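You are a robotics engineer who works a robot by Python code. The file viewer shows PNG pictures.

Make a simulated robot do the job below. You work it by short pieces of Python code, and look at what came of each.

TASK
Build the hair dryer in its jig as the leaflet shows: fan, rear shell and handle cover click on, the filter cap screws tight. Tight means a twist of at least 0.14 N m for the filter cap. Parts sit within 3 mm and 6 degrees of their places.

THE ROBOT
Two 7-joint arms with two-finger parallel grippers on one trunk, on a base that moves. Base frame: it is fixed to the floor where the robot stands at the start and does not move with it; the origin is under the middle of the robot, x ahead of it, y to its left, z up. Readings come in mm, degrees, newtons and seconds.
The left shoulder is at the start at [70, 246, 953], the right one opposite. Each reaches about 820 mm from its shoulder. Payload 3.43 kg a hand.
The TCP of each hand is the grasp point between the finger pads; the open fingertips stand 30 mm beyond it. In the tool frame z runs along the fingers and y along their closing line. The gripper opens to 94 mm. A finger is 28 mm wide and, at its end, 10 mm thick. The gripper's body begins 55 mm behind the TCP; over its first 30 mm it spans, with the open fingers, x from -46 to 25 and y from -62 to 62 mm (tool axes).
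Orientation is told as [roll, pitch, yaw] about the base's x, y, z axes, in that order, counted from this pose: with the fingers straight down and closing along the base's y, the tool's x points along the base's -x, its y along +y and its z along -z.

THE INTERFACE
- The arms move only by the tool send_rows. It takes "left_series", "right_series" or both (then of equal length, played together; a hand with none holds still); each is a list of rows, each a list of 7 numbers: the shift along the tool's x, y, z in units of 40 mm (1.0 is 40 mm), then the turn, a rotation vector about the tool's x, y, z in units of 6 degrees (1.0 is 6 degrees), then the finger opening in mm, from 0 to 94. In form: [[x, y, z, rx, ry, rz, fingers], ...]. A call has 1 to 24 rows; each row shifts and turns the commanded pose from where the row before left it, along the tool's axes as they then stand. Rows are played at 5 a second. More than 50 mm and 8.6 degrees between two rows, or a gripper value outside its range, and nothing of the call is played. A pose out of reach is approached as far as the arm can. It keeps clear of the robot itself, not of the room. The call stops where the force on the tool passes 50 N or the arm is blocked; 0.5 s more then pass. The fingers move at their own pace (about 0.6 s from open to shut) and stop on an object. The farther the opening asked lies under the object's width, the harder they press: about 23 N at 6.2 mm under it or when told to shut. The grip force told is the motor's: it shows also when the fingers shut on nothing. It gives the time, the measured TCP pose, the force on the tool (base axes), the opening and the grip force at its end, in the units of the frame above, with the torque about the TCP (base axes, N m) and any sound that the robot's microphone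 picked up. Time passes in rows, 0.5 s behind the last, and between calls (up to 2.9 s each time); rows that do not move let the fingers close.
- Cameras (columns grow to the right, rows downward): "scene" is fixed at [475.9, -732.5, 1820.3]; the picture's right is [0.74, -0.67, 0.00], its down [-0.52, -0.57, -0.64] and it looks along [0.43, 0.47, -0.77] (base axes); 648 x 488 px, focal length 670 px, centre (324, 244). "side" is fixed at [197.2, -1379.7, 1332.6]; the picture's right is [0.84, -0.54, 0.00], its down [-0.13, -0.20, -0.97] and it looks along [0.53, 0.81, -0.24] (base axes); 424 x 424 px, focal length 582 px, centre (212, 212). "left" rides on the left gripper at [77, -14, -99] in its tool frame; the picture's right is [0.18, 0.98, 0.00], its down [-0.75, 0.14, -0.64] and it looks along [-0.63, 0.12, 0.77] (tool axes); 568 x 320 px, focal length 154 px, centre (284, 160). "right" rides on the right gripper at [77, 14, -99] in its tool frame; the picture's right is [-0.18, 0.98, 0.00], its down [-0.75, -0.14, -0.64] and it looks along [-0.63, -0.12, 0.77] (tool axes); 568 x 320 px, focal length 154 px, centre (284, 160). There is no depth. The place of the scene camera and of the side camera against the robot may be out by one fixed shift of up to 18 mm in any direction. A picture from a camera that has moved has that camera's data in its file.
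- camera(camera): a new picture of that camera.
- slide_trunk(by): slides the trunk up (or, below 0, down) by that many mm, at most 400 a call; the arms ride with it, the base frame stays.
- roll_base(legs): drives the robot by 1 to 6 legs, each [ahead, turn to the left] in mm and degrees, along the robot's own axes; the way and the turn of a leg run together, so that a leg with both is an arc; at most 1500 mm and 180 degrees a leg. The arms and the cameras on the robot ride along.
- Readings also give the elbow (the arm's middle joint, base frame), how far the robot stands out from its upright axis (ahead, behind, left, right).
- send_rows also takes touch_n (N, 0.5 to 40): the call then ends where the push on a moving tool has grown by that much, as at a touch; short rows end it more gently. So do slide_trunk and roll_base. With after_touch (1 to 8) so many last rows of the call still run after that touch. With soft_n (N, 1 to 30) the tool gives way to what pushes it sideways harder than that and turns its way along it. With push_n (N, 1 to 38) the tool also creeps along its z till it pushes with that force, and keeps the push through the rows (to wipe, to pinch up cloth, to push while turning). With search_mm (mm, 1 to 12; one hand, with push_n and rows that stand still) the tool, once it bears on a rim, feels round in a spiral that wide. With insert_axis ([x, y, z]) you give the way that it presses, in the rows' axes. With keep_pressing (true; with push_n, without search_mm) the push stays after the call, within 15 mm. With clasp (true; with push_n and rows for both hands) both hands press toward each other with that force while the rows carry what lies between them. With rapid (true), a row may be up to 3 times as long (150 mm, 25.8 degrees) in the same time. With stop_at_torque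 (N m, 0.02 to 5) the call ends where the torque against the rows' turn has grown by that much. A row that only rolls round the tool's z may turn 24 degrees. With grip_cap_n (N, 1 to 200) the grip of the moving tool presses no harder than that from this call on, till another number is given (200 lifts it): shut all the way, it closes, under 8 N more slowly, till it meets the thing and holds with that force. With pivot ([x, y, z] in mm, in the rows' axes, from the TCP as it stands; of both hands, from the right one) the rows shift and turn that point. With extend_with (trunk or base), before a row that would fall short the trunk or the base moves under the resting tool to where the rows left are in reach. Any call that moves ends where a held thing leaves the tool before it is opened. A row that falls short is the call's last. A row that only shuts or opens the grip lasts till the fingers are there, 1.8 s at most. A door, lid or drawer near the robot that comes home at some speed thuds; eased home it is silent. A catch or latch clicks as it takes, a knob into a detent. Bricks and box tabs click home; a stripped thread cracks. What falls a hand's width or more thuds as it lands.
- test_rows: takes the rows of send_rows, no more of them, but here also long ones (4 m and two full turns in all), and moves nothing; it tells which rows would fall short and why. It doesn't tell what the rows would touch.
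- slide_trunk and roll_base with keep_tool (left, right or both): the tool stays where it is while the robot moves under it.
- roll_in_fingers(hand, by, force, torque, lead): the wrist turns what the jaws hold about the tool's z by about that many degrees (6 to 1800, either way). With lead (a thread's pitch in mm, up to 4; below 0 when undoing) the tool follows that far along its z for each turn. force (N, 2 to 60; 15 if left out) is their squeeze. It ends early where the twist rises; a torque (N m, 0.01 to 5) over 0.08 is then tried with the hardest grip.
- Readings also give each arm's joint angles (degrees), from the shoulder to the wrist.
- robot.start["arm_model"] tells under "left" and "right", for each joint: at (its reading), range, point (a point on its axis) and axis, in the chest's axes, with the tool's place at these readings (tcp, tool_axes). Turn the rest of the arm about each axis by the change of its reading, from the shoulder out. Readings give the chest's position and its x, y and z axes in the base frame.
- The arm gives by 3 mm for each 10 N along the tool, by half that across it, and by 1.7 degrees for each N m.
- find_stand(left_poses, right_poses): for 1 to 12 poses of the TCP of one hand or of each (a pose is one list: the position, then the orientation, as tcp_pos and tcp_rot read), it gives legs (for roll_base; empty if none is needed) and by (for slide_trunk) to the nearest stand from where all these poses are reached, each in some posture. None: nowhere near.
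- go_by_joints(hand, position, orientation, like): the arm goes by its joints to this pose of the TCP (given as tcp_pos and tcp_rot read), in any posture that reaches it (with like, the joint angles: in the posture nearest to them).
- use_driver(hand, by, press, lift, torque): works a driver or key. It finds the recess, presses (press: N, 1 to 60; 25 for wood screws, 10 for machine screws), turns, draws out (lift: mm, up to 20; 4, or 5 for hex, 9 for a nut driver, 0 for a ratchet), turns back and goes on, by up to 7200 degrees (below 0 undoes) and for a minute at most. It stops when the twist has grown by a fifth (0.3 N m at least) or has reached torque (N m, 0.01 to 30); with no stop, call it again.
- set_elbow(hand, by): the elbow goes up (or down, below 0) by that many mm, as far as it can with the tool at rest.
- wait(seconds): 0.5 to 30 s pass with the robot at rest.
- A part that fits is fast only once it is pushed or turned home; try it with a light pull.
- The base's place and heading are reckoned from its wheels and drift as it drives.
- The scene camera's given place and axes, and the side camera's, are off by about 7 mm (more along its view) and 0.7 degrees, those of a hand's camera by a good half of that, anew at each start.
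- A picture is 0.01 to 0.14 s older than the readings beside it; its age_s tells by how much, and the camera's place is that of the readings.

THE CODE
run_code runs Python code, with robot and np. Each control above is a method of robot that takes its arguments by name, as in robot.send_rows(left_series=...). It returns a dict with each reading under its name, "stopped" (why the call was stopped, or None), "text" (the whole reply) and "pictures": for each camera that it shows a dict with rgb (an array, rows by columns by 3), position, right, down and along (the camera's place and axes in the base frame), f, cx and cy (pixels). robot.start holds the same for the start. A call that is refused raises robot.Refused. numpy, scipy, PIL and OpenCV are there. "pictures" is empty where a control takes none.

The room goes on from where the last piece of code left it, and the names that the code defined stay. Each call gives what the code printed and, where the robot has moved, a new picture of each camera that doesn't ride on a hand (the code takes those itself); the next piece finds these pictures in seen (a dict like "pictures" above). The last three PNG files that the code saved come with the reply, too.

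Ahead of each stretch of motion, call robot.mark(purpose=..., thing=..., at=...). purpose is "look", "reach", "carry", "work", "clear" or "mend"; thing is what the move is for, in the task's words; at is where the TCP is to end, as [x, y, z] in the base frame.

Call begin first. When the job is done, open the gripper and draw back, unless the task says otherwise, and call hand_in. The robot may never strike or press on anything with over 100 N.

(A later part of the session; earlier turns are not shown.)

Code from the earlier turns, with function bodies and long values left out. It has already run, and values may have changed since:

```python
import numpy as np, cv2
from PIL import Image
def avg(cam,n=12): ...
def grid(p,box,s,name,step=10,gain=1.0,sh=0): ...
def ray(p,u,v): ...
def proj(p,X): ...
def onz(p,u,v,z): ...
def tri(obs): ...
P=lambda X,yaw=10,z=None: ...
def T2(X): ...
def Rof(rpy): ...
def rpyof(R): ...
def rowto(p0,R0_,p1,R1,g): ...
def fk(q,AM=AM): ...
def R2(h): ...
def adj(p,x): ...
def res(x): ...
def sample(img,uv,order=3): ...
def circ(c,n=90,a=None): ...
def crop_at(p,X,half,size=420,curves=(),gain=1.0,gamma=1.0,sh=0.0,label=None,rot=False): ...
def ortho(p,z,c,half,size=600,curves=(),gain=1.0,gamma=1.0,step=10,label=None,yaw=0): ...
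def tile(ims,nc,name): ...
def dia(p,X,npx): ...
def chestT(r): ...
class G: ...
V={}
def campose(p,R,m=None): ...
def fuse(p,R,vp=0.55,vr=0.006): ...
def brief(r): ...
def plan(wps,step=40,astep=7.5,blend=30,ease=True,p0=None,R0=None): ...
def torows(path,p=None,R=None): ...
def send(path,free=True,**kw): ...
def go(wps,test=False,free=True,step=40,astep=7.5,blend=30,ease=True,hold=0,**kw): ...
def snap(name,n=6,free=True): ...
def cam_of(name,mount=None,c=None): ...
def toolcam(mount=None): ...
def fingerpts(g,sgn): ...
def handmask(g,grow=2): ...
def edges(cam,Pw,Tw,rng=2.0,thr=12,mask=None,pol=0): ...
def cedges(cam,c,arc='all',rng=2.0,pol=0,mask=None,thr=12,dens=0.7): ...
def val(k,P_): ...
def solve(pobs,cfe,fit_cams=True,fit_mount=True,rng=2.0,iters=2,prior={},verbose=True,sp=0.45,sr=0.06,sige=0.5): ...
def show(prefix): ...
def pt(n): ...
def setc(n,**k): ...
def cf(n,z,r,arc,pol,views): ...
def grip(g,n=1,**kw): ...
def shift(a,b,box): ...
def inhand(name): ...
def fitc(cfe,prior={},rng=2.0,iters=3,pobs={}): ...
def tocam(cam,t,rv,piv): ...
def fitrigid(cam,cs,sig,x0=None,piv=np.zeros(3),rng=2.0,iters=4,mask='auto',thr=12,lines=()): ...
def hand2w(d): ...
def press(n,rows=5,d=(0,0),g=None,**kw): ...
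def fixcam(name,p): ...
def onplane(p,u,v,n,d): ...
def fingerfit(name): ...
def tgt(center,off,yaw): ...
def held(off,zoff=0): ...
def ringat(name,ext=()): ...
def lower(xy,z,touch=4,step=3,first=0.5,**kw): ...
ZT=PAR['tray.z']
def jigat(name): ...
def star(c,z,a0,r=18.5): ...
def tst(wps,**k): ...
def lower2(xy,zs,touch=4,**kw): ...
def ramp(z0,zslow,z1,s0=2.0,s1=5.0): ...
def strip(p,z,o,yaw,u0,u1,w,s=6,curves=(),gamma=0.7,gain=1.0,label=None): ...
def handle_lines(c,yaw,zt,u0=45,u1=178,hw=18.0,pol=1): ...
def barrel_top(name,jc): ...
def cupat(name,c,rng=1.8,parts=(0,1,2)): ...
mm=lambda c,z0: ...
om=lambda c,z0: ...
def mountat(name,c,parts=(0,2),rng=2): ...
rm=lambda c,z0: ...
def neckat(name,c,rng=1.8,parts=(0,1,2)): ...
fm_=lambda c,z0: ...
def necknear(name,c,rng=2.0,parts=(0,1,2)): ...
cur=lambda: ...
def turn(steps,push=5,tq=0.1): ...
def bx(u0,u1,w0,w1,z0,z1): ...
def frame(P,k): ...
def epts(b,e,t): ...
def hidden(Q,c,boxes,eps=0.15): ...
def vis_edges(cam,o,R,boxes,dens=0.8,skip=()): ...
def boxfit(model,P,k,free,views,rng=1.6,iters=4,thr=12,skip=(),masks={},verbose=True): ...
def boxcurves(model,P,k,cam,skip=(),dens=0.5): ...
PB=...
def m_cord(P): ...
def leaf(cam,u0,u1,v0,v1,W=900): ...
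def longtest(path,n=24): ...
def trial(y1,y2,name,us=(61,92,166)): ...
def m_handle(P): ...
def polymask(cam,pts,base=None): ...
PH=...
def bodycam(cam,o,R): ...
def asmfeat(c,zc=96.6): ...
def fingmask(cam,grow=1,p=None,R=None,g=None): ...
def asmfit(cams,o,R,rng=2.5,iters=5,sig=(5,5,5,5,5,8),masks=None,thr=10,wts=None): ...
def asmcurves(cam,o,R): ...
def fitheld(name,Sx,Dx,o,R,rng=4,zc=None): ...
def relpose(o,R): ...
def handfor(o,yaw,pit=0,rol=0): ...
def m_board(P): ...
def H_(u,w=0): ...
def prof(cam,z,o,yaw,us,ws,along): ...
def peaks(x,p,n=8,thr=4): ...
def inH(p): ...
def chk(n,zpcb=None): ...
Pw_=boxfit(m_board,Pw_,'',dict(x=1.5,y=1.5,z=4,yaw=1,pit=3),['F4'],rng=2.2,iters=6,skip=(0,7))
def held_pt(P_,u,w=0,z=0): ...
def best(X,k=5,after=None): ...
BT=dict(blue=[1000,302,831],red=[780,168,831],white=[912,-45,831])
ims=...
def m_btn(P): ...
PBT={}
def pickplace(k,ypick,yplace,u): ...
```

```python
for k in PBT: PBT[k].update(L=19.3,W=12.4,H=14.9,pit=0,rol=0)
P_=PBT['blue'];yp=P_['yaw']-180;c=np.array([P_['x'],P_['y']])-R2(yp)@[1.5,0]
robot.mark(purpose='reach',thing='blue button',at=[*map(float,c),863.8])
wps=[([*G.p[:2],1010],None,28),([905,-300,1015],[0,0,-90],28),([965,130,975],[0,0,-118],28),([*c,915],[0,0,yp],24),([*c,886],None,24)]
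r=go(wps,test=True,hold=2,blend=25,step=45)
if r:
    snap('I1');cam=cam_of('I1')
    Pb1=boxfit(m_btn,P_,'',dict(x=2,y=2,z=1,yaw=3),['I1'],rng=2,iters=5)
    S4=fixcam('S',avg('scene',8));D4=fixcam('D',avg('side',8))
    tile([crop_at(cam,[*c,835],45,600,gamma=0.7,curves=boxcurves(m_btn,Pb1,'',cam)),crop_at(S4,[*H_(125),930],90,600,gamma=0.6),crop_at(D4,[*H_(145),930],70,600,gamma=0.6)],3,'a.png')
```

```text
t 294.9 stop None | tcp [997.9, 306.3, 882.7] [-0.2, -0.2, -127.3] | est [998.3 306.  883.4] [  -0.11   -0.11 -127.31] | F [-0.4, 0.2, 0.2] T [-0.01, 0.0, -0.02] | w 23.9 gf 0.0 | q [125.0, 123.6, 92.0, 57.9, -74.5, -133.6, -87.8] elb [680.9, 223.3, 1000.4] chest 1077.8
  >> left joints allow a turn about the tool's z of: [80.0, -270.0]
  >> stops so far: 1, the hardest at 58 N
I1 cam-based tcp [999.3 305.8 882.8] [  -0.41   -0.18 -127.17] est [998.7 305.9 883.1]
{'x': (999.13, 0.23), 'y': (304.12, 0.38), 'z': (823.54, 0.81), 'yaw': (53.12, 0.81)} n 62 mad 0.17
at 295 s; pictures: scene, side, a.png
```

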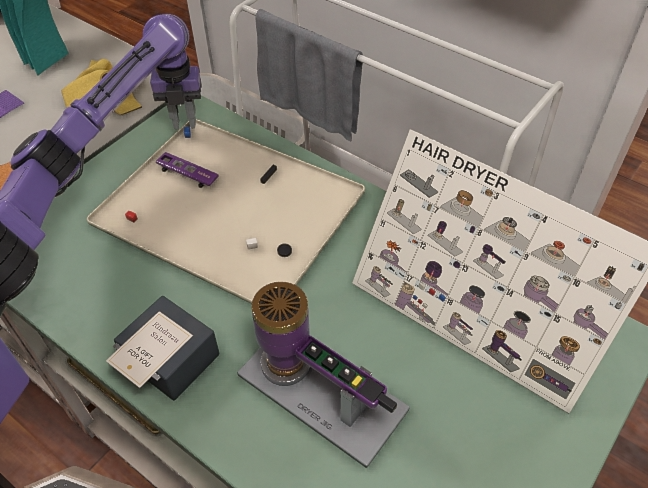

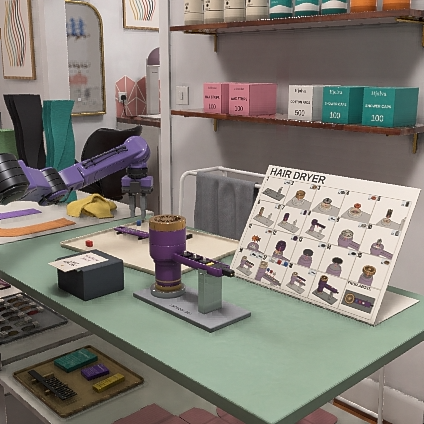

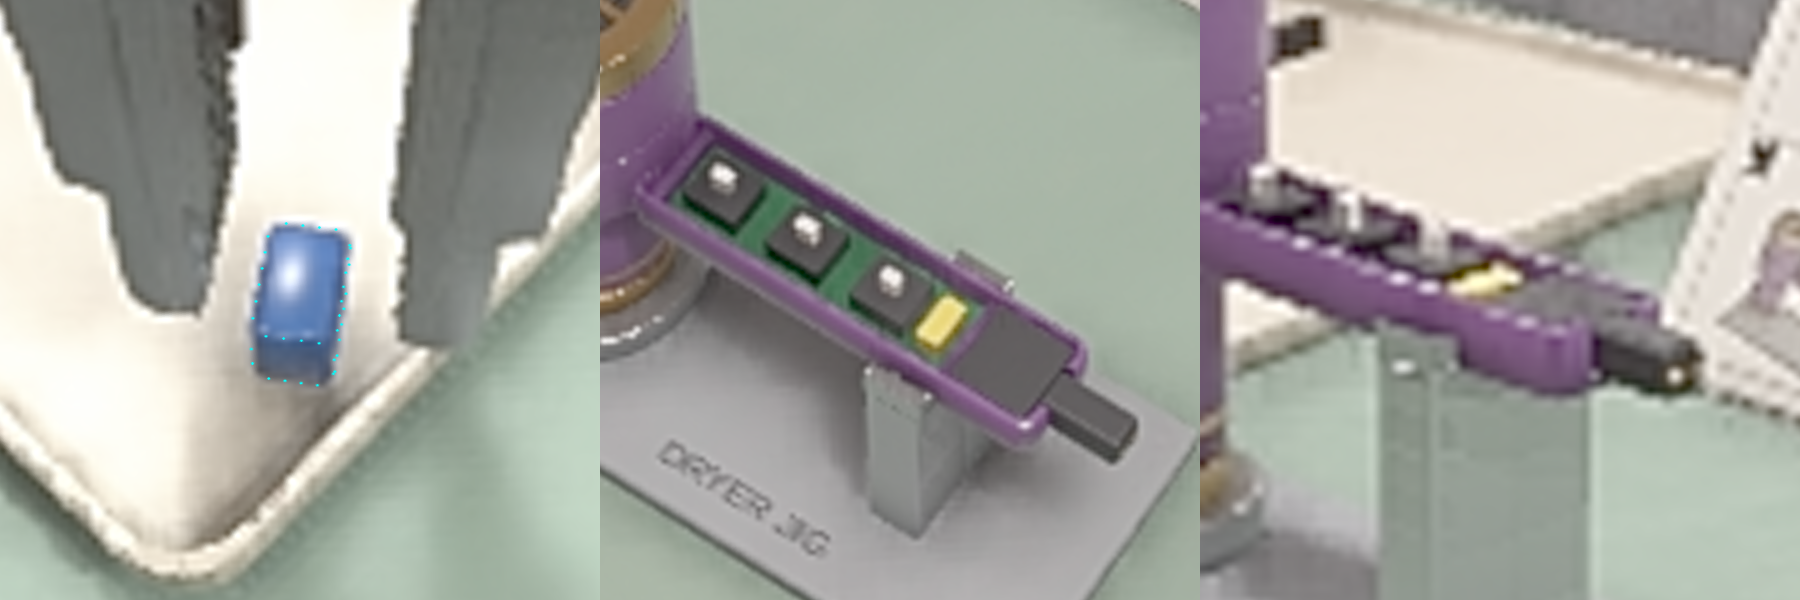

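```python
r=robot.set_elbow(hand='left',by=130);G.r=r;brief(r)
mp=np.array(r['left_tcp_pos']);print(mp-G.p)
G.vp+=0.5;fuse(mp,Rof(r['left_tcp_rot']))
snap('I1b');cam=cam_of('I1b')
Pb1=boxfit(m_btn,P_,'',dict(x=2,y=2,z=0.5,yaw=3),['I1b'],rng=2,iters=5)
yp=(Pb1['yaw']+P_['yaw'])/2-180;c=np.array([Pb1['x'],Pb1['y']])-R2(yp)@[1.5,0]
Rg=Rof([0,0,yp])
r=send([(np.r_[c,z],Rg,23) for z in (880,875,870.5,867.5,865.3,864.0)],touch_n=3,free=False)
grip(0,free=False)
snap('I2',free=False)
h=inhand('I2');cam=cam_of(h)
Pbh=dict(Pb1);Pbh.update(x=1.5,y=0,z=-40.5,yaw=0)
Pbh=boxfit(m_btn,Pbh,'',dict(x=2,y=0.5,z=1,yaw=0.5),[h],rng=2,masks={h:None})
tile([crop_at(cam,[0,0,-30],30,700,gamma=0.7,curves=boxcurves(m_btn,Pbh,'',cam))],1,'a.png')
```

```text
t 296.7 stop None | tcp [997.9, 305.1, 883.0] [-0.1, 0.0, -127.2] | est [998.7 305.9 883.1] [  -0.21   -0.13 -127.26] | F [0.3, 0.0, 1.0] T [-0.01, 0.0, 0.03] | w 23.9 gf 0.0 | q [67.1, 123.5, 87.2, 58.1, -39.0, -94.1, -106.3] elb [676.5, 237.2, 1128.5] chest 1077.6
  >> stops so far: 1, the hardest at 58 N
[-0.84 -0.84 -0.15]
I1b cam-based tcp [998.1 305.7 882.6] [  -0.14   -0.12 -127.17] est [998.2 305.5 882.9]
{'x': (998.51, 0.16), 'y': (304.37, 0.24), 'z': (823.28, 0.47), 'yaw': (52.89, 0.8)} n 62 mad 0.17
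t 298.5 stop None | tcp [1000.7, 305.1, 865.1] [0.0, -0.1, -127.2] | est [999.4 305.6 864. ] [   0.      0.   -127.22] | F [-0.3, -0.5, -0.7] T [0.02, 0.05, 0.0] | w 22.9 gf 0.1 | q [68.9, 122.4, 84.0, 57.6, -39.9, -91.4, -107.5] elb [679.8, 237.3, 1120.5] chest 1078.6
  >> left joints allow a turn about the tool's z of: [70.0, -320.0]
  >> stops so far: 1, the hardest at 58 N
t 299.1 stop None | tcp [1000.9, 305.3, 864.8] [-0.1, -0.1, -127.2] | est [999.4 305.6 864. ] [   0.      0.   -127.22] | F [0.4, 0.7, -0.4] T [-0.03, 0.02, 0.04] | w 11.9 gf 22.6 | q [68.9, 122.4, 84.0, 57.5, -39.8, -91.5, -107.6] elb [679.8, 237.3, 1120.5] chest 1078.6
  >> left joints allow a turn about the tool's z of: [70.0, -320.0]
  >> stops so far: 1, the hardest at 58 N
I2 cam-based tcp [999.3 306.5 865.3] [  -0.04   -0.18 -127.17] est [999.4 305.6 864. ]
{'x': (1.3, 0.49), 'y': (0.15, 0.11), 'z': (-40.74, 0.78), 'yaw': (0.01, 0.44)} n 49 mad 0.24
at 299 s; pictures: scene, side, a.png
```

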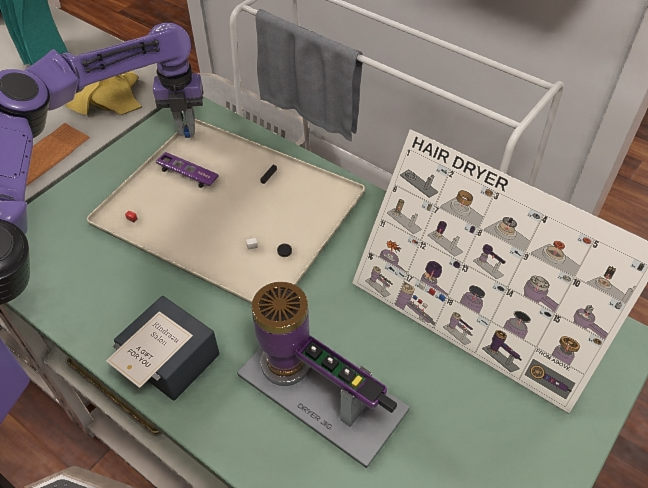

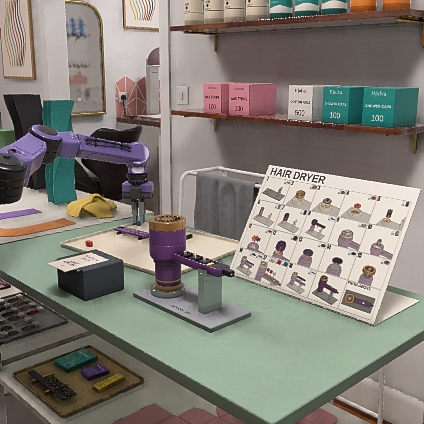

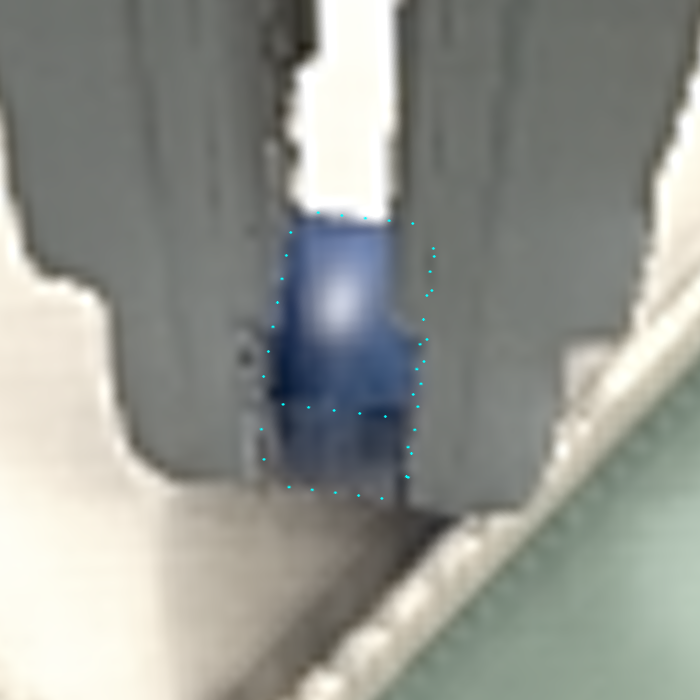

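```python
yh=PH['yaw']-180;uT=60.3+1.5
robot.mark(purpose='carry',thing='blue button',at=[*map(float,H_(uT)),976])
wps=[([*G.p[:2],912],[0,0,-129],0),([975,100,985],[0,0,-160],0),([930,-150,1008],[0,0,-210],0),([*H_(uT+32,62),1008],[0,0,yh+6],0),([*H_(uT+6,0),1005],[0,0,yh],0),([*H_(uT,-0.3),990],None,0)]
print(tst(wps+[([*H_(uT),974],None,0)],blend=25,astep=8.2,step=42))
r=go(wps,test=True,hold=2,blend=25,astep=8.2,step=42)
if r:
    snap('J1');cam=cam_of('J1')
    Pw_.update(pit=0,rol=0);c=H_(91.3,-0.3);Pw_.update(x=c[0],y=c[1],z=922.2,yaw=PH['yaw'])
    Pj=boxfit(m_board,Pw_,'',dict(x=2,y=2,z=1.2,yaw=0.5),['J1'],rng=2,iters=5,skip=(0,1,4))
    Pbh1=boxfit(m_btn,dict(Pbh,z=-41.4,x=1.7,y=-0.3),'',dict(x=2,y=0.2,z=0.3,yaw=0.3),[inhand('J1')],rng=1.5,masks={'hJ1':None})
    print('stem1',inH(np.array([Pj['x'],Pj['y']])+R2(Pj['yaw'])@[-PB['p'],0]),'button',inH(held_pt(Pbh1,0)))
    Image.fromarray(strip(cam,934.2,H_(0),PH['yaw'],25,160,24,s=11,gamma=0.55,curves=boxcurves(m_board,Pj,'',cam,skip=(0,)))).save('a.png')
    tile([crop_at(cam_of('hJ1'),[0,0,-35],30,700,gamma=0.6,curves=boxcurves(m_btn,Pbh1,'',cam_of('hJ1')))],1,'b.png')
```

```text
every row is in reach
t 304.2 stop None | tcp [806.5, -343.5, 990.5] [0.1, 0.0, 100.4] | est [ 806.  -343.4  990.4] [  0.03   0.   100.4 ] | F [0.1, -0.2, -0.2] T [0.0, -0.01, -0.03] | w 11.9 gf 22.7 | q [84.8, 61.2, 112.3, 95.5, -38.4, -137.9, -112.7] elb [803.4, -23.3, 1076.3] chest 1081.3
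  >> left joints allow a turn about the tool's z of: [80.0, -360.0]
  >> stops so far: 1, the hardest at 58 N
J1 cam-based tcp [ 804.9 -345.3  990.1] [  0.09   0.08 100.56] est [ 805.6 -344.2  990.3]
{'x': (809.35, 0.1), 'y': (-372.32, 0.07), 'z': (922.54, 0.37), 'yaw': (-79.63, 0.16)} n 167 mad 0.36
{'x': (1.82, 0.23), 'y': (0.08, 0.1), 'z': (-41.28, 0.29), 'yaw': (0.02, 0.29)} n 42 mad 0.31
stem1 [60.15 -1.22] button [61.05  0.03]
at 304 s; pictures: scene, side, a.png, b.png
```

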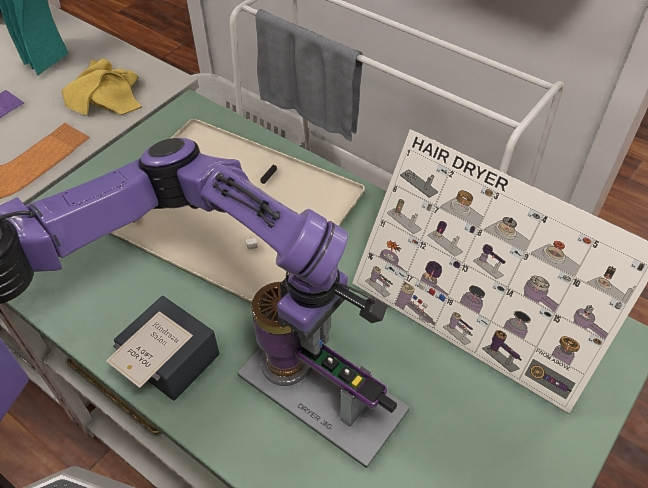

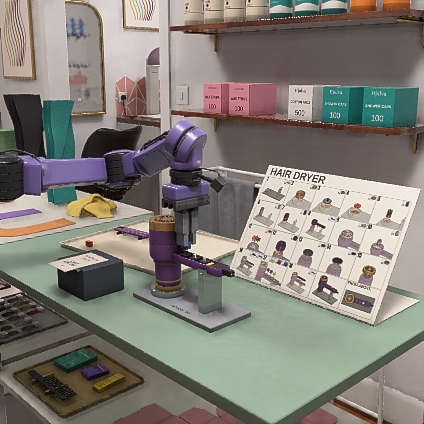

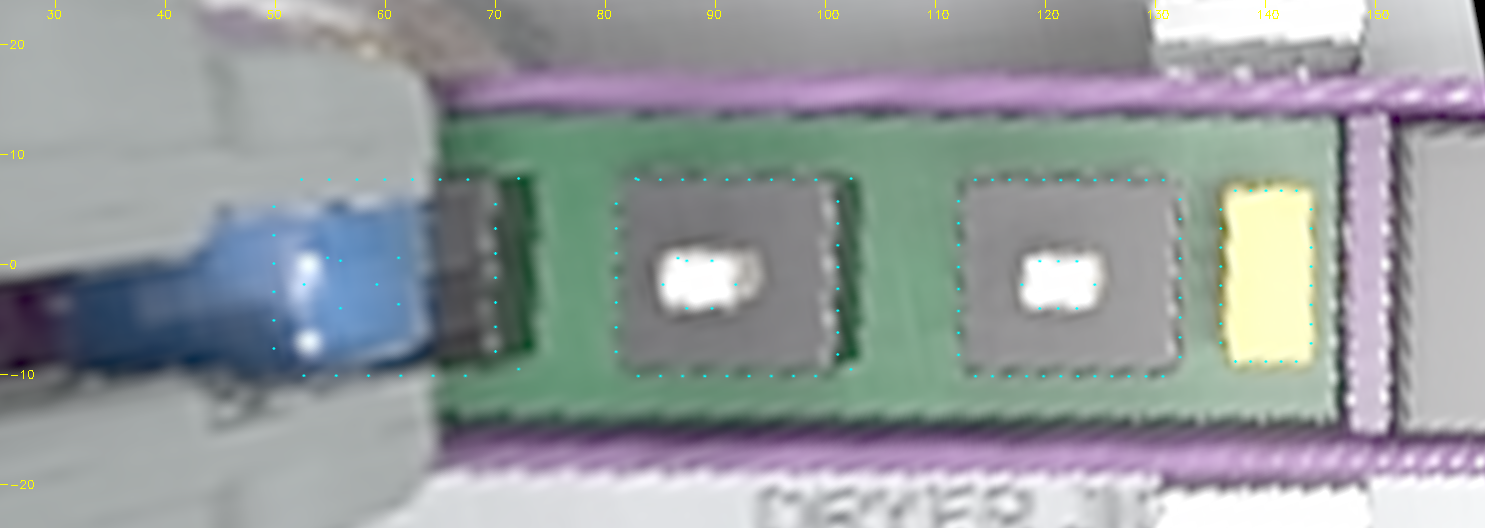

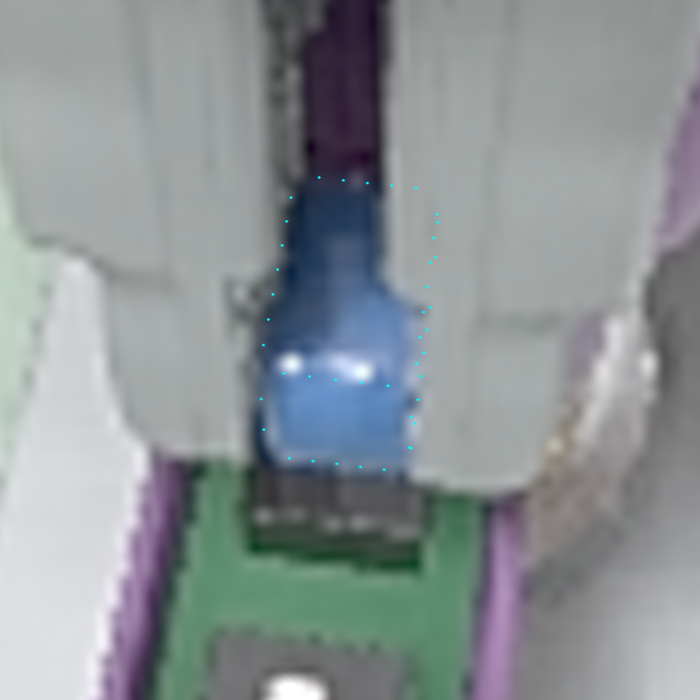

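```python
def stemfit(n,P0,skip,i):
    Pj=boxfit(m_board,P0,'',dict(x=2,y=2,z=0.8,yaw=0.3),[n],rng=1.6,iters=5,skip=skip)
    return Pj,inH(np.array([Pj['x'],Pj['y']])+R2(Pj['yaw'])@[i*PB['p'],0])
Pbh1['y']=-0.15
xy=G.p[:2]+R2(PH['yaw'])@[-0.9,-1.4];Rg=G.R.copy()
r=send([(np.r_[xy,z],Rg,0) for z in (989,987,985.3,984,982.8,981.6,980.4,979.2,978,977,976,975,974)],touch_n=2.5,free=False)
snap('J2',free=False);cam=cam_of('J2')
Pj,st=stemfit('J2',Pj,(0,1,4),-1);q=held_pt(Pbh1,0);print('stem',st,'button',inH(q),'bottom above board',q[2]-Pj['z'])
S4=fixcam('S',avg('scene',8));D4=fixcam('D',avg('side',8))
tile([crop_at(cam_of('hJ2'),[0,0,-35],30,600,gamma=0.6,curves=boxcurves(m_btn,Pbh1,'',cam_of('hJ2'))),crop_at(S4,[*H_(61),940],35,600,gamma=0.6),crop_at(D4,[*H_(61),940],35,600,gamma=0.6)],3,'b.png')
```

```text
t 307.2 stop stopped in row 13 (left hand): the force on the tool changed by as much as was asked; the commanded pose now lies on the row's line, as far along as the tool got | tcp [805.6, -343.4, 978.3] [0.1, -0.1, 100.4] | est [ 805.6 -343.4  978.3] [  0.1  -0.1 100.4] | F [-0.9, -0.3, 1.2] T [0.0, 0.02, 0.05] | w 11.9 gf 23.3 | q [82.9, 61.7, 112.6, 96.4, -40.9, -135.4, -114.2] elb [801.7, -21.5, 1071.9] chest 1081.2
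  >> left joints allow a turn about the tool's z of: [80.0, -360.0]
  >> stops so far: 1, the hardest at 58 N
  >> stopped in row 13 (left hand): the force on the tool changed by as much as was asked; the commanded pose now lies on the row's line, as far along as the tool got
J2 cam-based tcp [ 804.9 -342.   977.4] [  0.04   0.09 100.48] est [ 805.6 -343.4  978.3]
{'x': (810.44, 0.09), 'y': (-372.16, 0.06), 'z': (923.39, 0.29), 'yaw': (-79.54, 0.14)} n 183 mad 0.33
stem [60.19 -0.16] button [60.18  0.38] bottom above board 13.63399914536842
Traceback (most recent call last):
  File "code171", line 11, in <module>
    tile([crop_at(cam_of('hJ2'),[0,0,-35],30,600,gamma=0.6,curves=boxcurves(m_btn,Pbh1,'',cam_of('hJ2'))),crop_at(S4,[*H_(61),940],35,600,gamma=0.6),crop_at(D4,[*H_(61),940],35,600,gamma=0.6)],3,'b.png')
                  ~~~~~~^^^^^^^
  File "code22", line 8, in cam_of
    v=V[name]; c=VC.get(name,np.zeros(6)) if c is None else c
      ~^^^^^^
KeyError: 'hJ2'
at 307 s; pictures: scene, side
```

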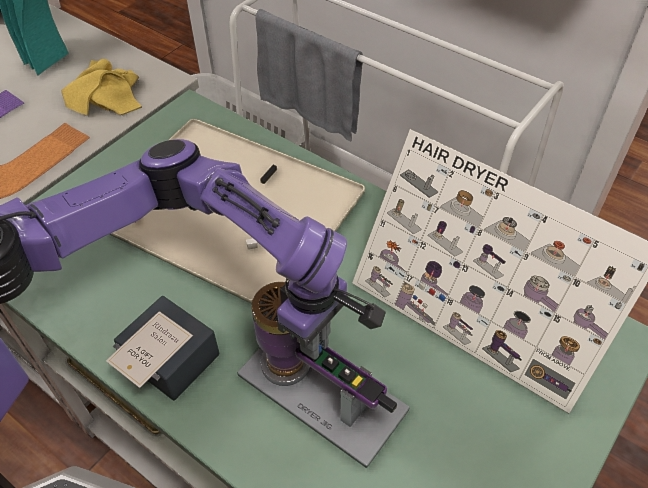

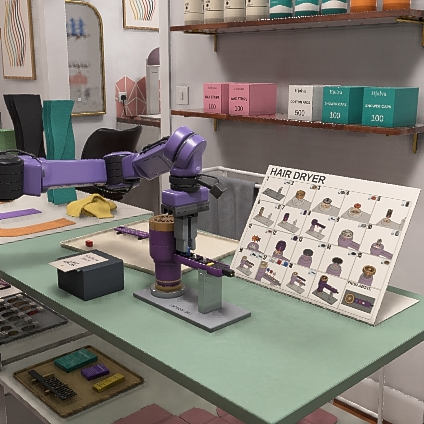

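```python
robot.mark(purpose='work',thing='blue button',at=[float(v) for v in G.p])
r=press(5,rows=3,free=False)
print([l for l in r['text'].split('\n') if 'sound' in l or 'heard' in l or 'click' in l])
snap('J3',free=False)
Pj3,st=stemfit('J3',Pj,(0,1,4),-1);q=held_pt(Pbh1,0);print('stem',st,'button',inH(q),'bottom above board',q[2]-Pj3['z'])
robot.mark(purpose='clear',thing='blue button',at=[float(v) for v in G.p])
send([(G.p+[0,0,1.5],G.R.copy(),24)],free=False)
snap('J4',free=False);cam=cam_of('J4')
Pj4,st=stemfit('J4',Pj,(0,1,4),-1)
c=H_(*st);Pq=dict(Pbh1,x=c[0],y=c[1],z=Pj4['z']+13,yaw=PH['yaw'])
Pq=boxfit(m_btn,Pq,'',dict(x=1,y=1,z=2,yaw=3),['J4'],rng=1.5);print('stem',st,'button',inH([Pq['x'],Pq['y']]),Pq['z']-Pj4['z'])
S4=fixcam('S',avg('scene',8));D4=fixcam('D',avg('side',8))
tile([crop_at(cam,[*H_(61),940],30,600,gamma=0.6,curves=boxcurves(m_btn,Pq,'',cam)),crop_at(S4,[*H_(61),940],35,600,gamma=0.6),crop_at(D4,[*H_(61),940],35,600,gamma=0.6)],3,'b.png')
```

```text
t 308.0 stop None | tcp [804.8, -343.4, 977.5] [0.0, 0.0, 100.4] | est [ 804.8 -343.4  977.5] [  0.    0.  100.4] | F [-0.1, 0.3, 6.2] T [0.04, 0.04, -0.01] | w 11.9 gf 22.7 | q [82.8, 61.8, 112.6, 96.6, -41.0, -135.3, -114.3] elb [801.7, -21.5, 1071.9] chest 1081.3
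  >> left joints allow a turn about the tool's z of: [80.0, -360.0]
  >> stops so far: 1, the hardest at 58 N
[]
J3 cam-based tcp [ 804.3 -342.3  976.6] [ -0.08   0.16 100.5 ] est [ 804.8 -343.4  977.5]
{'x': (810.46, 0.09), 'y': (-372.67, 0.06), 'z': (922.97, 0.29), 'yaw': (-79.66, 0.14)} n 189 mad 0.41
stem [60.69 -0.18] button [60.11 -0.34] bottom above board 13.250707077589027
t 308.7 stop None | tcp [804.8, -343.3, 977.4] [0.0, 0.0, 100.4] | est [ 804.8 -343.4  979. ] [  0.    0.  100.4] | F [-0.3, 0.4, 0.3] T [0.02, -0.05, 0.03] | w 23.9 gf 0.1 | q [82.9, 61.8, 112.5, 96.7, -41.0, -135.3, -114.2] elb [801.7, -21.5, 1071.9] chest 1081.2
  >> left joints allow a turn about the tool's z of: [80.0, -360.0]
  >> stops so far: 1, the hardest at 58 N
J4 cam-based tcp [ 804.3 -342.2  976.5] [ -0.09   0.14 100.5 ] est [ 804.8 -343.4  979. ]
{'x': (810.42, 0.09), 'y': (-372.58, 0.06), 'z': (924.36, 0.3), 'yaw': (-79.67, 0.14)} n 188 mad 0.47
{'x': (804.96, 0.19), 'y': (-342.45, 0.56), 'z': (939.83, 0.93), 'yaw': (-79.29, 0.74)} n 62 mad 0.26
stem [60.59 -0.18] button [61.02 -0.16] 15.467808521897382
at 309 s; pictures: scene, side, b.png
```

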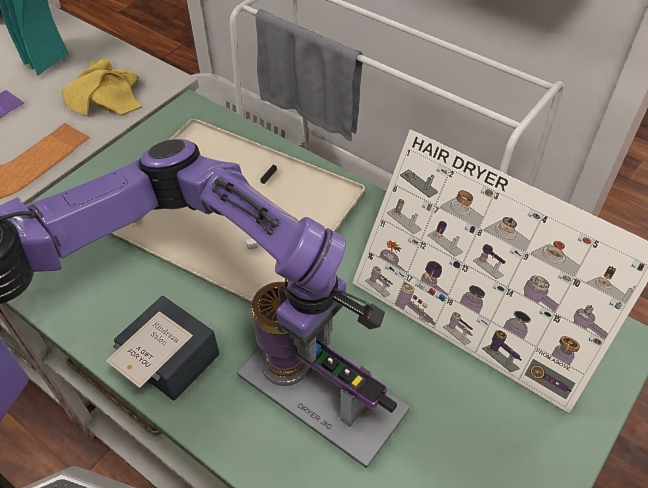

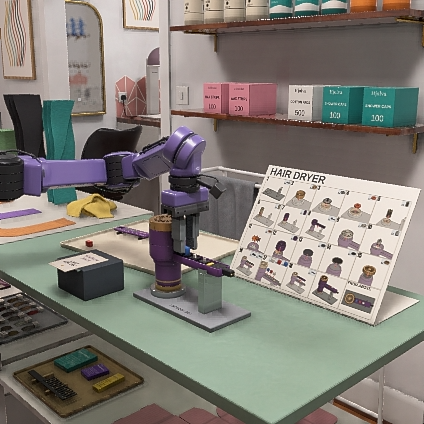

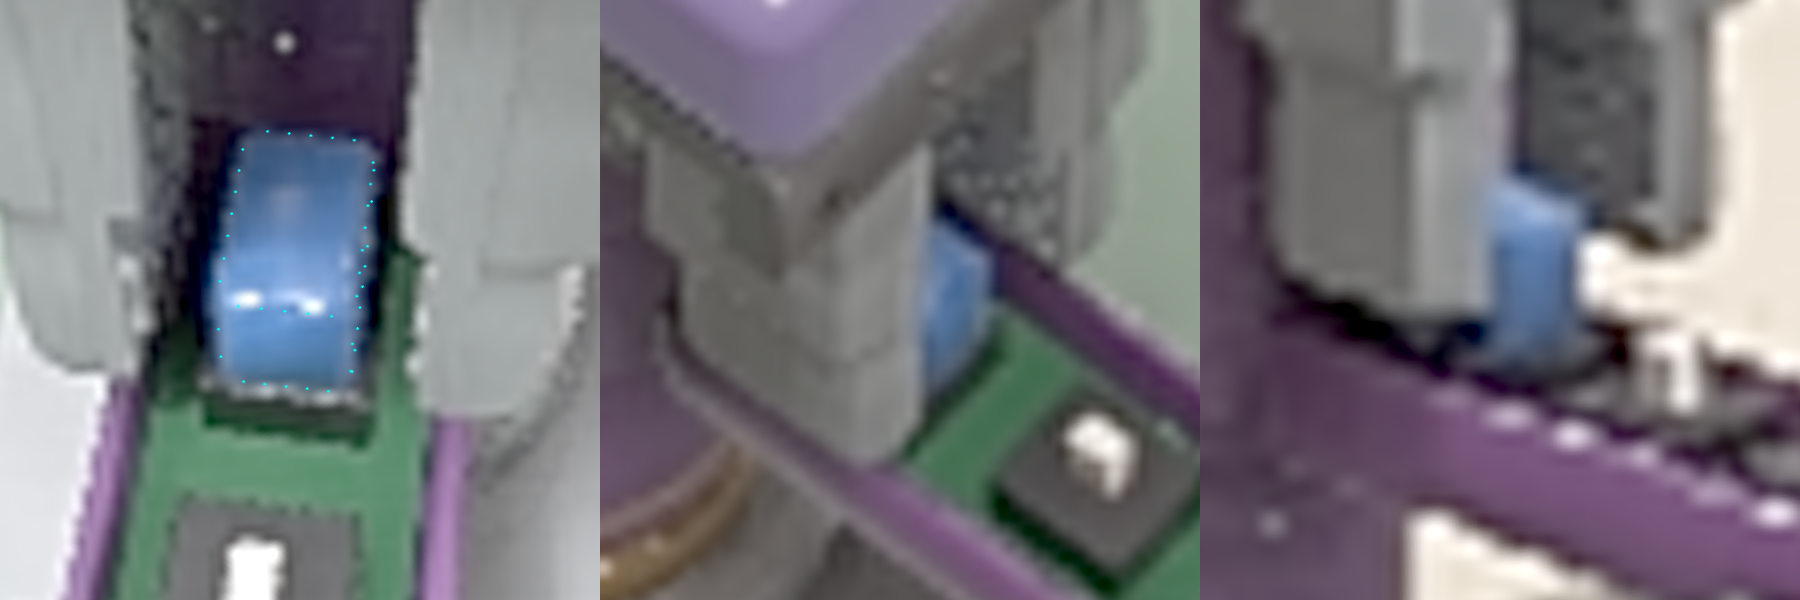

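```python
G.p[2]=977.3
def trip(k,ypick,yplace,u,y0=-259.6,show=True):
    P_=PBT[k];c=[P_['x'],P_['y']]
    wps=[([*G.p[:2],1000],None,24),([*H_(95,60),1012],[0,0,y0+(ypick-y0)*0.1],24),([905,-150,1005],[0,0,y0+(ypick-y0)*0.45],24),([c[0]+35,c[1]-60,950],[0,0,y0+(ypick-y0)*0.9],24),([*c,912],[0,0,ypick],24),([*c,861],None,24),
         ([*c,915],None,0),([905,-150,1000],[0,0,(ypick+yplace)/2],0),([*H_(u+15,60),1008],[0,0,yplace],0),([*H_(u),1003],None,0),([*H_(u),975],None,0)]
    p=plan(wps,astep=8.4,blend=25);print(k,ypick,yplace,len(p),longtest(p))
trip('red',-250.5,-259.6,91)
trip('white',-207.3,-259.6,122)
```

```text
red -250.5 -259.6 39 left hand would fall short: row 10, 11, 12, 13, 14, 15 (row 10: joint 2, 6 at its end (1 is at the shoulder); short by 12.0 mm and 0.0 degrees; another posture of the arm reaches the last pose; with extend_with the robot looks for a place from which the rows are in reach)
white -207.3 -259.6 30 every row is in reach
at 309 s; pictures: scene, side
```

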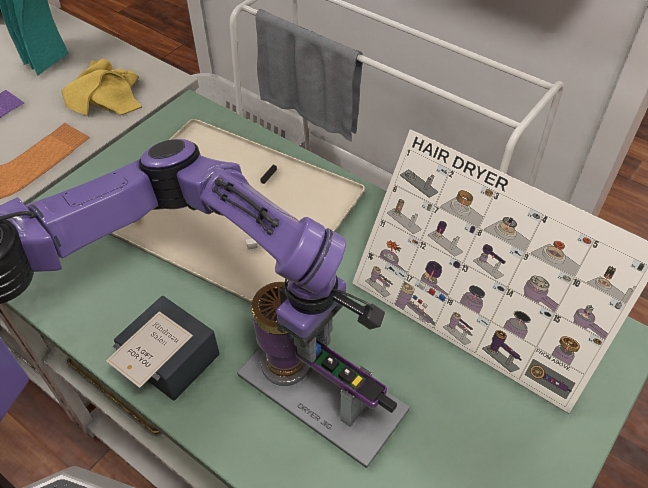

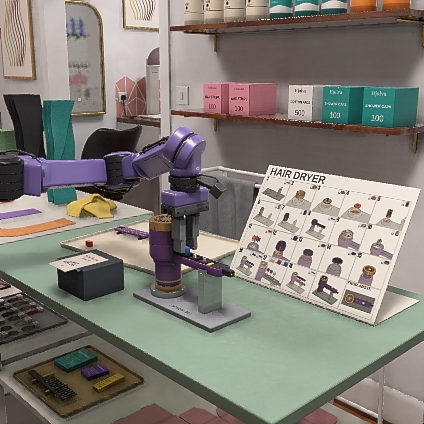

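```python
P_=PBT['red'];yp=P_['yaw'];c=np.array([P_['x'],P_['y']]);y0=-259.6
wps=[([*G.p[:2],1002],None,24),([*H_(100,45),1012],[0,0,y0+12],24),([915,-160,1008],[0,0,y0+(yp-y0)*0.45],24),([c[0]+50,c[1]-75,955],[0,0,y0+(yp-y0)*0.88],24),([*c,912],[0,0,yp],24),([*c,884],None,24)]
back=[([*c,861],None,24),([*c,915],None,0),([895,-150,1000],[0,0,-76],0),([*H_(105,60),1008],[0,0,-79.6],0),([*H_(92),1003],None,0),([*H_(91),975],None,0)]
p=plan(wps,astep=8.4,blend=20);print(len(p),longtest(p));print(longtest(plan(wps+back,astep=8.4,blend=20)))
print([(inH(q).round(0).tolist(),round(q[2]),round(rpyof(R)[2])) for q,R,g in p[:7]])
```

```text
26 left hand would fall short: row 20, 21, 22, 23, 24 (row 20: joint 2, 6 at its end (1 is at the shoulder); short by 9.0 mm and 2.0 degrees; another posture of the arm reaches the last pose; with extend_with the robot looks for a place from which the rows are in reach)
left hand would fall short: row 12, 13, 14, 15, 16 (row 12: joint 2 at its end (1 is at the shoulder); short by 6.0 mm and 2.0 degrees; another posture of the arm reaches the last pose; with extend_with the robot looks for a place from which the rows are in reach)
[([62.0, -0.0], 992, 100), ([76.0, 16.0], 1006, 105), ([94.0, 43.0], 1011, 113), ([76.0, 56.0], 1012, 121), ([54.0, 67.0], 1011, 129), ([31.0, 78.0], 1011, 138), ([8.0, 89.0], 1010, 146)]
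at 309 s; pictures: scene, side
```

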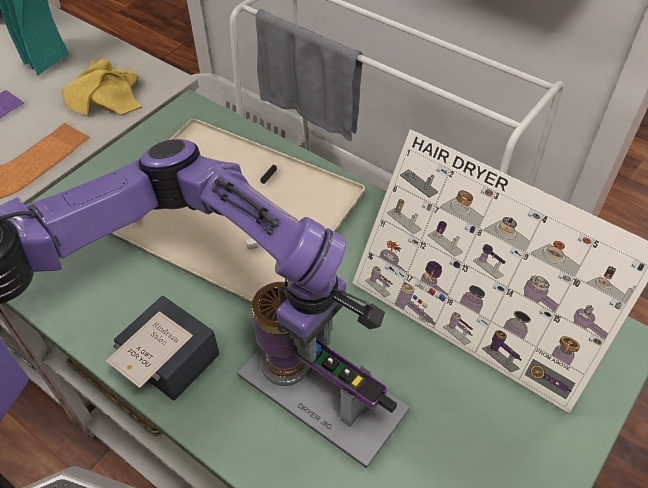

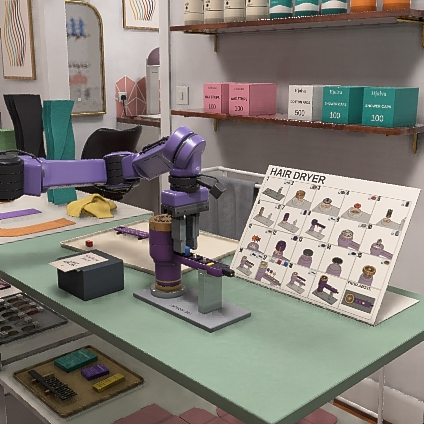

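```python
robot.mark(purpose='reach',thing='red button',at=[*map(float,c),861])
w1=[([*G.p[:2],1004],None,24),([*H_(92,40),1014],[0,0,y0+10],24),([925,-215,1012],[0,0,-200],24),([900,-70,995],[0,0,-150],24)]
r=go(w1,test=True,astep=8.4,blend=20)
if r and not r['stopped']:
    r=robot.set_elbow(hand='left',by=260);G.r=r;brief(r);G.vp+=0.5;fuse(np.array(r['left_tcp_pos']),Rof(r['left_tcp_rot']))
    w2=[([c[0]+35,c[1]-60,950],[0,0,-82],24),([*c,912],[0,0,yp],24),([*c,884],None,24)]
    print(longtest(plan(w2+back,astep=8.4,blend=20)))
```

```text
t 312.3 stop None | tcp [899.9, -69.1, 994.4] [0.1, 0.0, -149.9] | est [899.9 -69.5 994.6] [   0.05    0.   -149.95] | F [-0.6, -0.1, -0.1] T [-0.01, 0.01, 0.02] | w 23.9 gf 0.1 | q [93.6, 109.4, 103.8, 110.2, -34.2, -135.5, -37.0] elb [723.2, 201.3, 1083.4] chest 1084.4
  >> left joints allow a turn about the tool's z of: [150.0, -260.0]
  >> stops so far: 1, the hardest at 58 N
t 314.5 stop None | tcp [899.0, -70.4, 993.8] [-0.2, 0.0, -150.2] | est [899.9 -69.5 994.6] [   0.05    0.   -149.95] | F [-0.4, -0.2, -0.5] T [0.01, -0.02, 0.02] | w 23.9 gf 0.0 | q [13.5, 146.2, 139.5, 110.1, -17.7, -75.5, -88.8] elb [650.0, 114.6, 1310.8] chest 1081.7
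  >> left hand out of reach, approached as far as the arm can: row 1
  >> stops so far: 1, the hardest at 58 N
left hand would fall short: row 7, 8, 9, 10, 11, 12 (row 7: joint 2, 6 at its end (1 is at the shoulder); short by 10.0 mm and 3.0 degrees; another posture of the arm reaches the last pose; with extend_with the robot looks for a place from which the rows are in reach)
at 314 s; pictures: scene, side
```

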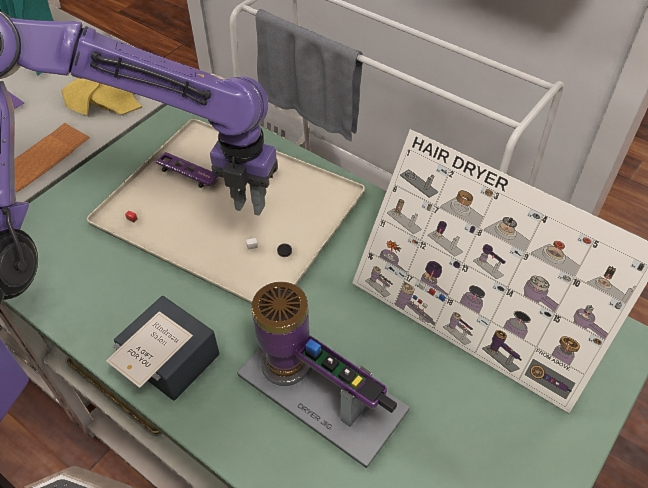

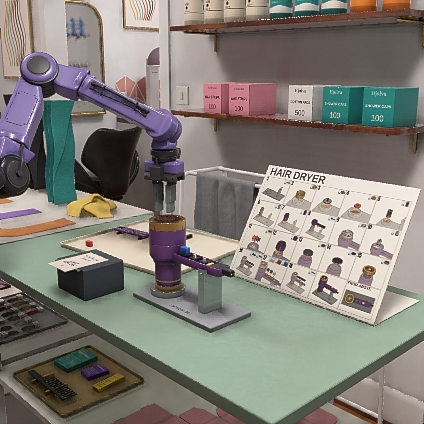

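```python
r=robot.slide_trunk(by=140,keep_tool='left');G.r=r;brief(r)
G.p,G.R,G.vp,G.vr=np.array(r['left_tcp_pos']),Rof(r['left_tcp_rot']),0.6,0.006
w2=[([c[0]+40,c[1]-65,945],[0,0,-82],24),([*c,910],[0,0,yp],24),([*c,884],None,24)]
back=[([*c,861],None,24),([*c,905],None,0),([850,50,950],[0,0,-73],0),([905,-170,1002],[0,0,-76],0),([*H_(105,60),1008],[0,0,-79.6],0),([*H_(92),1003],None,0),([*H_(91),975],None,0)]
t=longtest(plan(w2+back,astep=8.4,blend=20));print(t)
if 'every row' in t:
    r=go(w2,test=True,astep=8.4,blend=20,hold=2)
    snap('K1');cam=cam_of('K1')
    Pb1=boxfit(m_btn,P_,'',dict(x=2,y=2,z=0.8,yaw=3),['K1'],rng=2.5,iters=5)
    tile([crop_at(cam,[*c,835],45,600,gamma=0.7,curves=boxcurves(m_btn,Pb1,'',cam))],1,'a.png')
```

```text
t 317.1 stop None | tcp [900.7, -69.7, 992.4] [-0.1, -0.1, -150.1] | est [899.4 -70.  994.1] [  -0.03    0.   -150.03] | F [0.3, -0.3, 0.0] T [-0.01, -0.03, 0.04] | w 23.9 gf 0.1 | q [1.5, 133.9, 135.9, 112.7, -35.9, -52.1, -89.4] elb [714.4, 96.5, 1405.5] chest 1221.8
  >> stops so far: 1, the hardest at 58 N
every row is in reach
t 320.3 stop None | tcp [775.4, 171.5, 883.9] [0.2, -0.3, -70.3] | est [775.9 171.7 883.9] [  0.1   -0.16 -70.39] | F [-0.5, -0.4, 0.5] T [0.0, 0.01, -0.02] | w 23.9 gf 0.1 | q [13.9, 134.7, 80.2, 124.4, -33.1, -12.7, -67.4] elb [684.8, 156.9, 1394.2] chest 1221.8
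  >> left joints allow a turn about the tool's z of: [140.0, -330.0]
  >> stops so far: 1, the hardest at 58 N
K1 cam-based tcp [776.3 171.2 884.2] [  0.21  -0.3  -70.17] est [776.  171.5 884. ]
{'x': (776.68, 0.19), 'y': (171.95, 0.34), 'z': (823.37, 0.7), 'yaw': (-70.16, 0.82)} n 62 mad 0.2
at 320 s; pictures: scene, side, a.png
```

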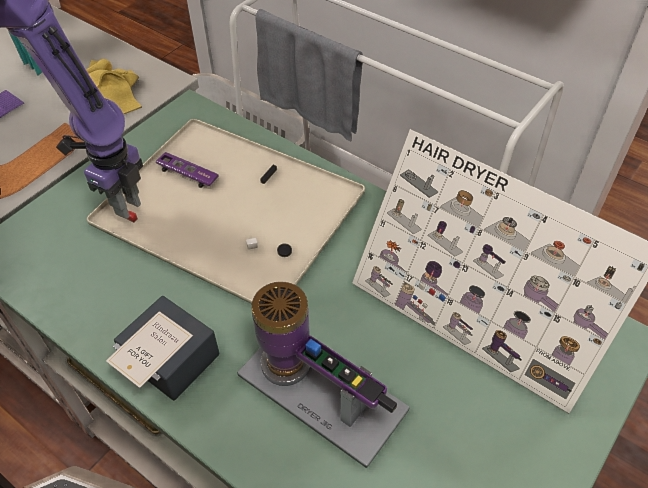

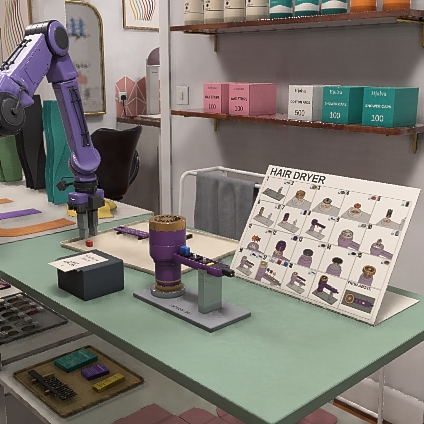

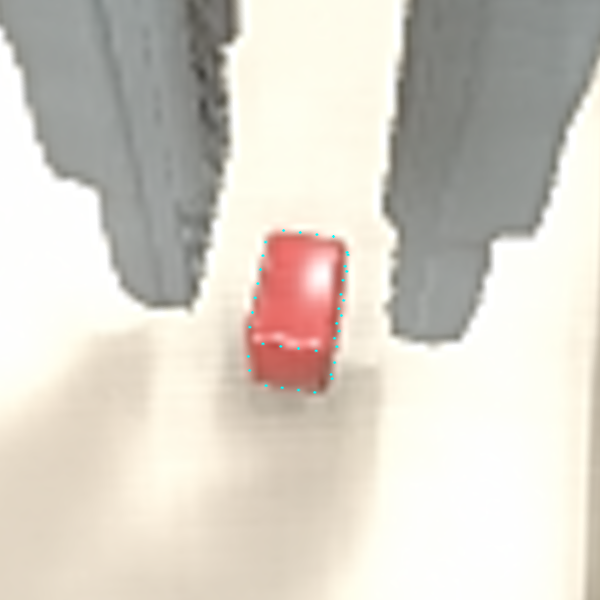

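```python
def pickbtn(Pb1,yp,off,name):
    c=np.array([Pb1['x'],Pb1['y']])-R2(yp)@[off,0]
    go([(np.r_[c,863.3],[0,0,yp],23)],hold=1)
    grip(0)
    snap(name,free=False);h=inhand(name);cam=cam_of(h)
    z=ZT-np.mean([G.p[2],V[name]['raw'][0][2],V[name]['read'][0][2]])
    Pbh=dict(Pb1);Pbh.update(x=off,y=-0.2,z=z,yaw=0)
    Pbh=boxfit(m_btn,Pbh,'',dict(x=2,y=0.2,z=0.5,yaw=0.3),[h],rng=2,masks={h:None})
    tile([crop_at(cam,[0,0,-30],30,600,gamma=0.7,curves=boxcurves(m_btn,Pbh,'',cam))],1,'b.png');return Pbh
Pbh=pickbtn(Pb1,-70.4,-2,'K2')
assert 10.5<G.r['left_gripper_width']<13.5
yh=PH['yaw'];uT=91.4-Pbh['x']
robot.mark(purpose='carry',thing='red button',at=[*map(float,H_(uT)),976])
wps=[([*G.p[:2],905],None,0),([850,50,950],[0,0,-73],0),([905,-170,1005],[0,0,-76],0),([*H_(uT+12,60),1010],[0,0,yh],0),([*H_(uT+1,0),1006],None,0),([*H_(uT,-0.2),990],None,0)]
r=go(wps,test=True,hold=2,blend=22,step=42)
if r:
    snap('L1');cam=cam_of('L1')
    Image.fromarray(strip(cam,934.2,H_(0),PH['yaw'],45,150,24,s=12,gamma=0.55,curves=boxcurves(m_board,Pw_,'',cam,skip=(0,)))).save('a.png')
```

```text
t 321.6 stop None | tcp [777.4, 169.7, 863.1] [-0.1, 0.1, -70.3] | est [777.4 170.  863.2] [ -0.03   0.03 -70.37] | F [-0.2, 0.4, -0.6] T [0.0, 0.01, 0.0] | w 23.0 gf 0.0 | q [11.9, 130.1, 81.2, 122.2, -34.0, -10.1, -66.5] elb [703.4, 154.9, 1378.1] chest 1221.8
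  >> left joints allow a turn about the tool's z of: [150.0, -330.0]
  >> stops so far: 1, the hardest at 58 N
t 322.1 stop None | tcp [777.1, 169.5, 863.1] [-0.1, 0.1, -70.3] | est [777.3 169.9 863.2] [ -0.05   0.05 -70.35] | F [0.1, 0.1, -0.8] T [0.0, 0.02, 0.0] | w 12.2 gf 23.5 | q [11.9, 130.1, 81.2, 122.2, -34.0, -10.2, -66.5] elb [703.4, 154.9, 1378.1] chest 1221.8
  >> left joints allow a turn about the tool's z of: [150.0, -330.0]
  >> stops so far: 1, the hardest at 58 N
K2 cam-based tcp [778.2 168.4 864.2] [  0.02   0.16 -70.24] est [777.3 169.9 863.2]
{'x': (-2.67, 0.29), 'y': (-0.01, 0.09), 'z': (-40.17, 0.46), 'yaw': (0.04, 0.29)} n 55 mad 0.24
t 327.0 stop None | tcp [809.7, -374.4, 990.7] [-0.1, 0.1, -79.7] | est [ 810.2 -374.6  990.4] [ -0.03   0.03 -79.63] | F [-0.6, 0.6, 1.0] T [0.01, 0.02, 0.0] | w 12.2 gf 22.8 | q [65.8, 55.7, 115.6, 90.5, -63.9, -117.3, 51.8] elb [792.2, -43.5, 1157.4] chest 1220.6
  >> left joints allow a turn about the tool's z of: [230.0, -120.0]
  >> stops so far: 1, the hardest at 58 N
L1 cam-based tcp [ 809.8 -374.6  989.5] [ -0.09   0.17 -79.45] est [ 810.  -374.6  990.1]
at 327 s; pictures: scene, side, b.png, a.png
```

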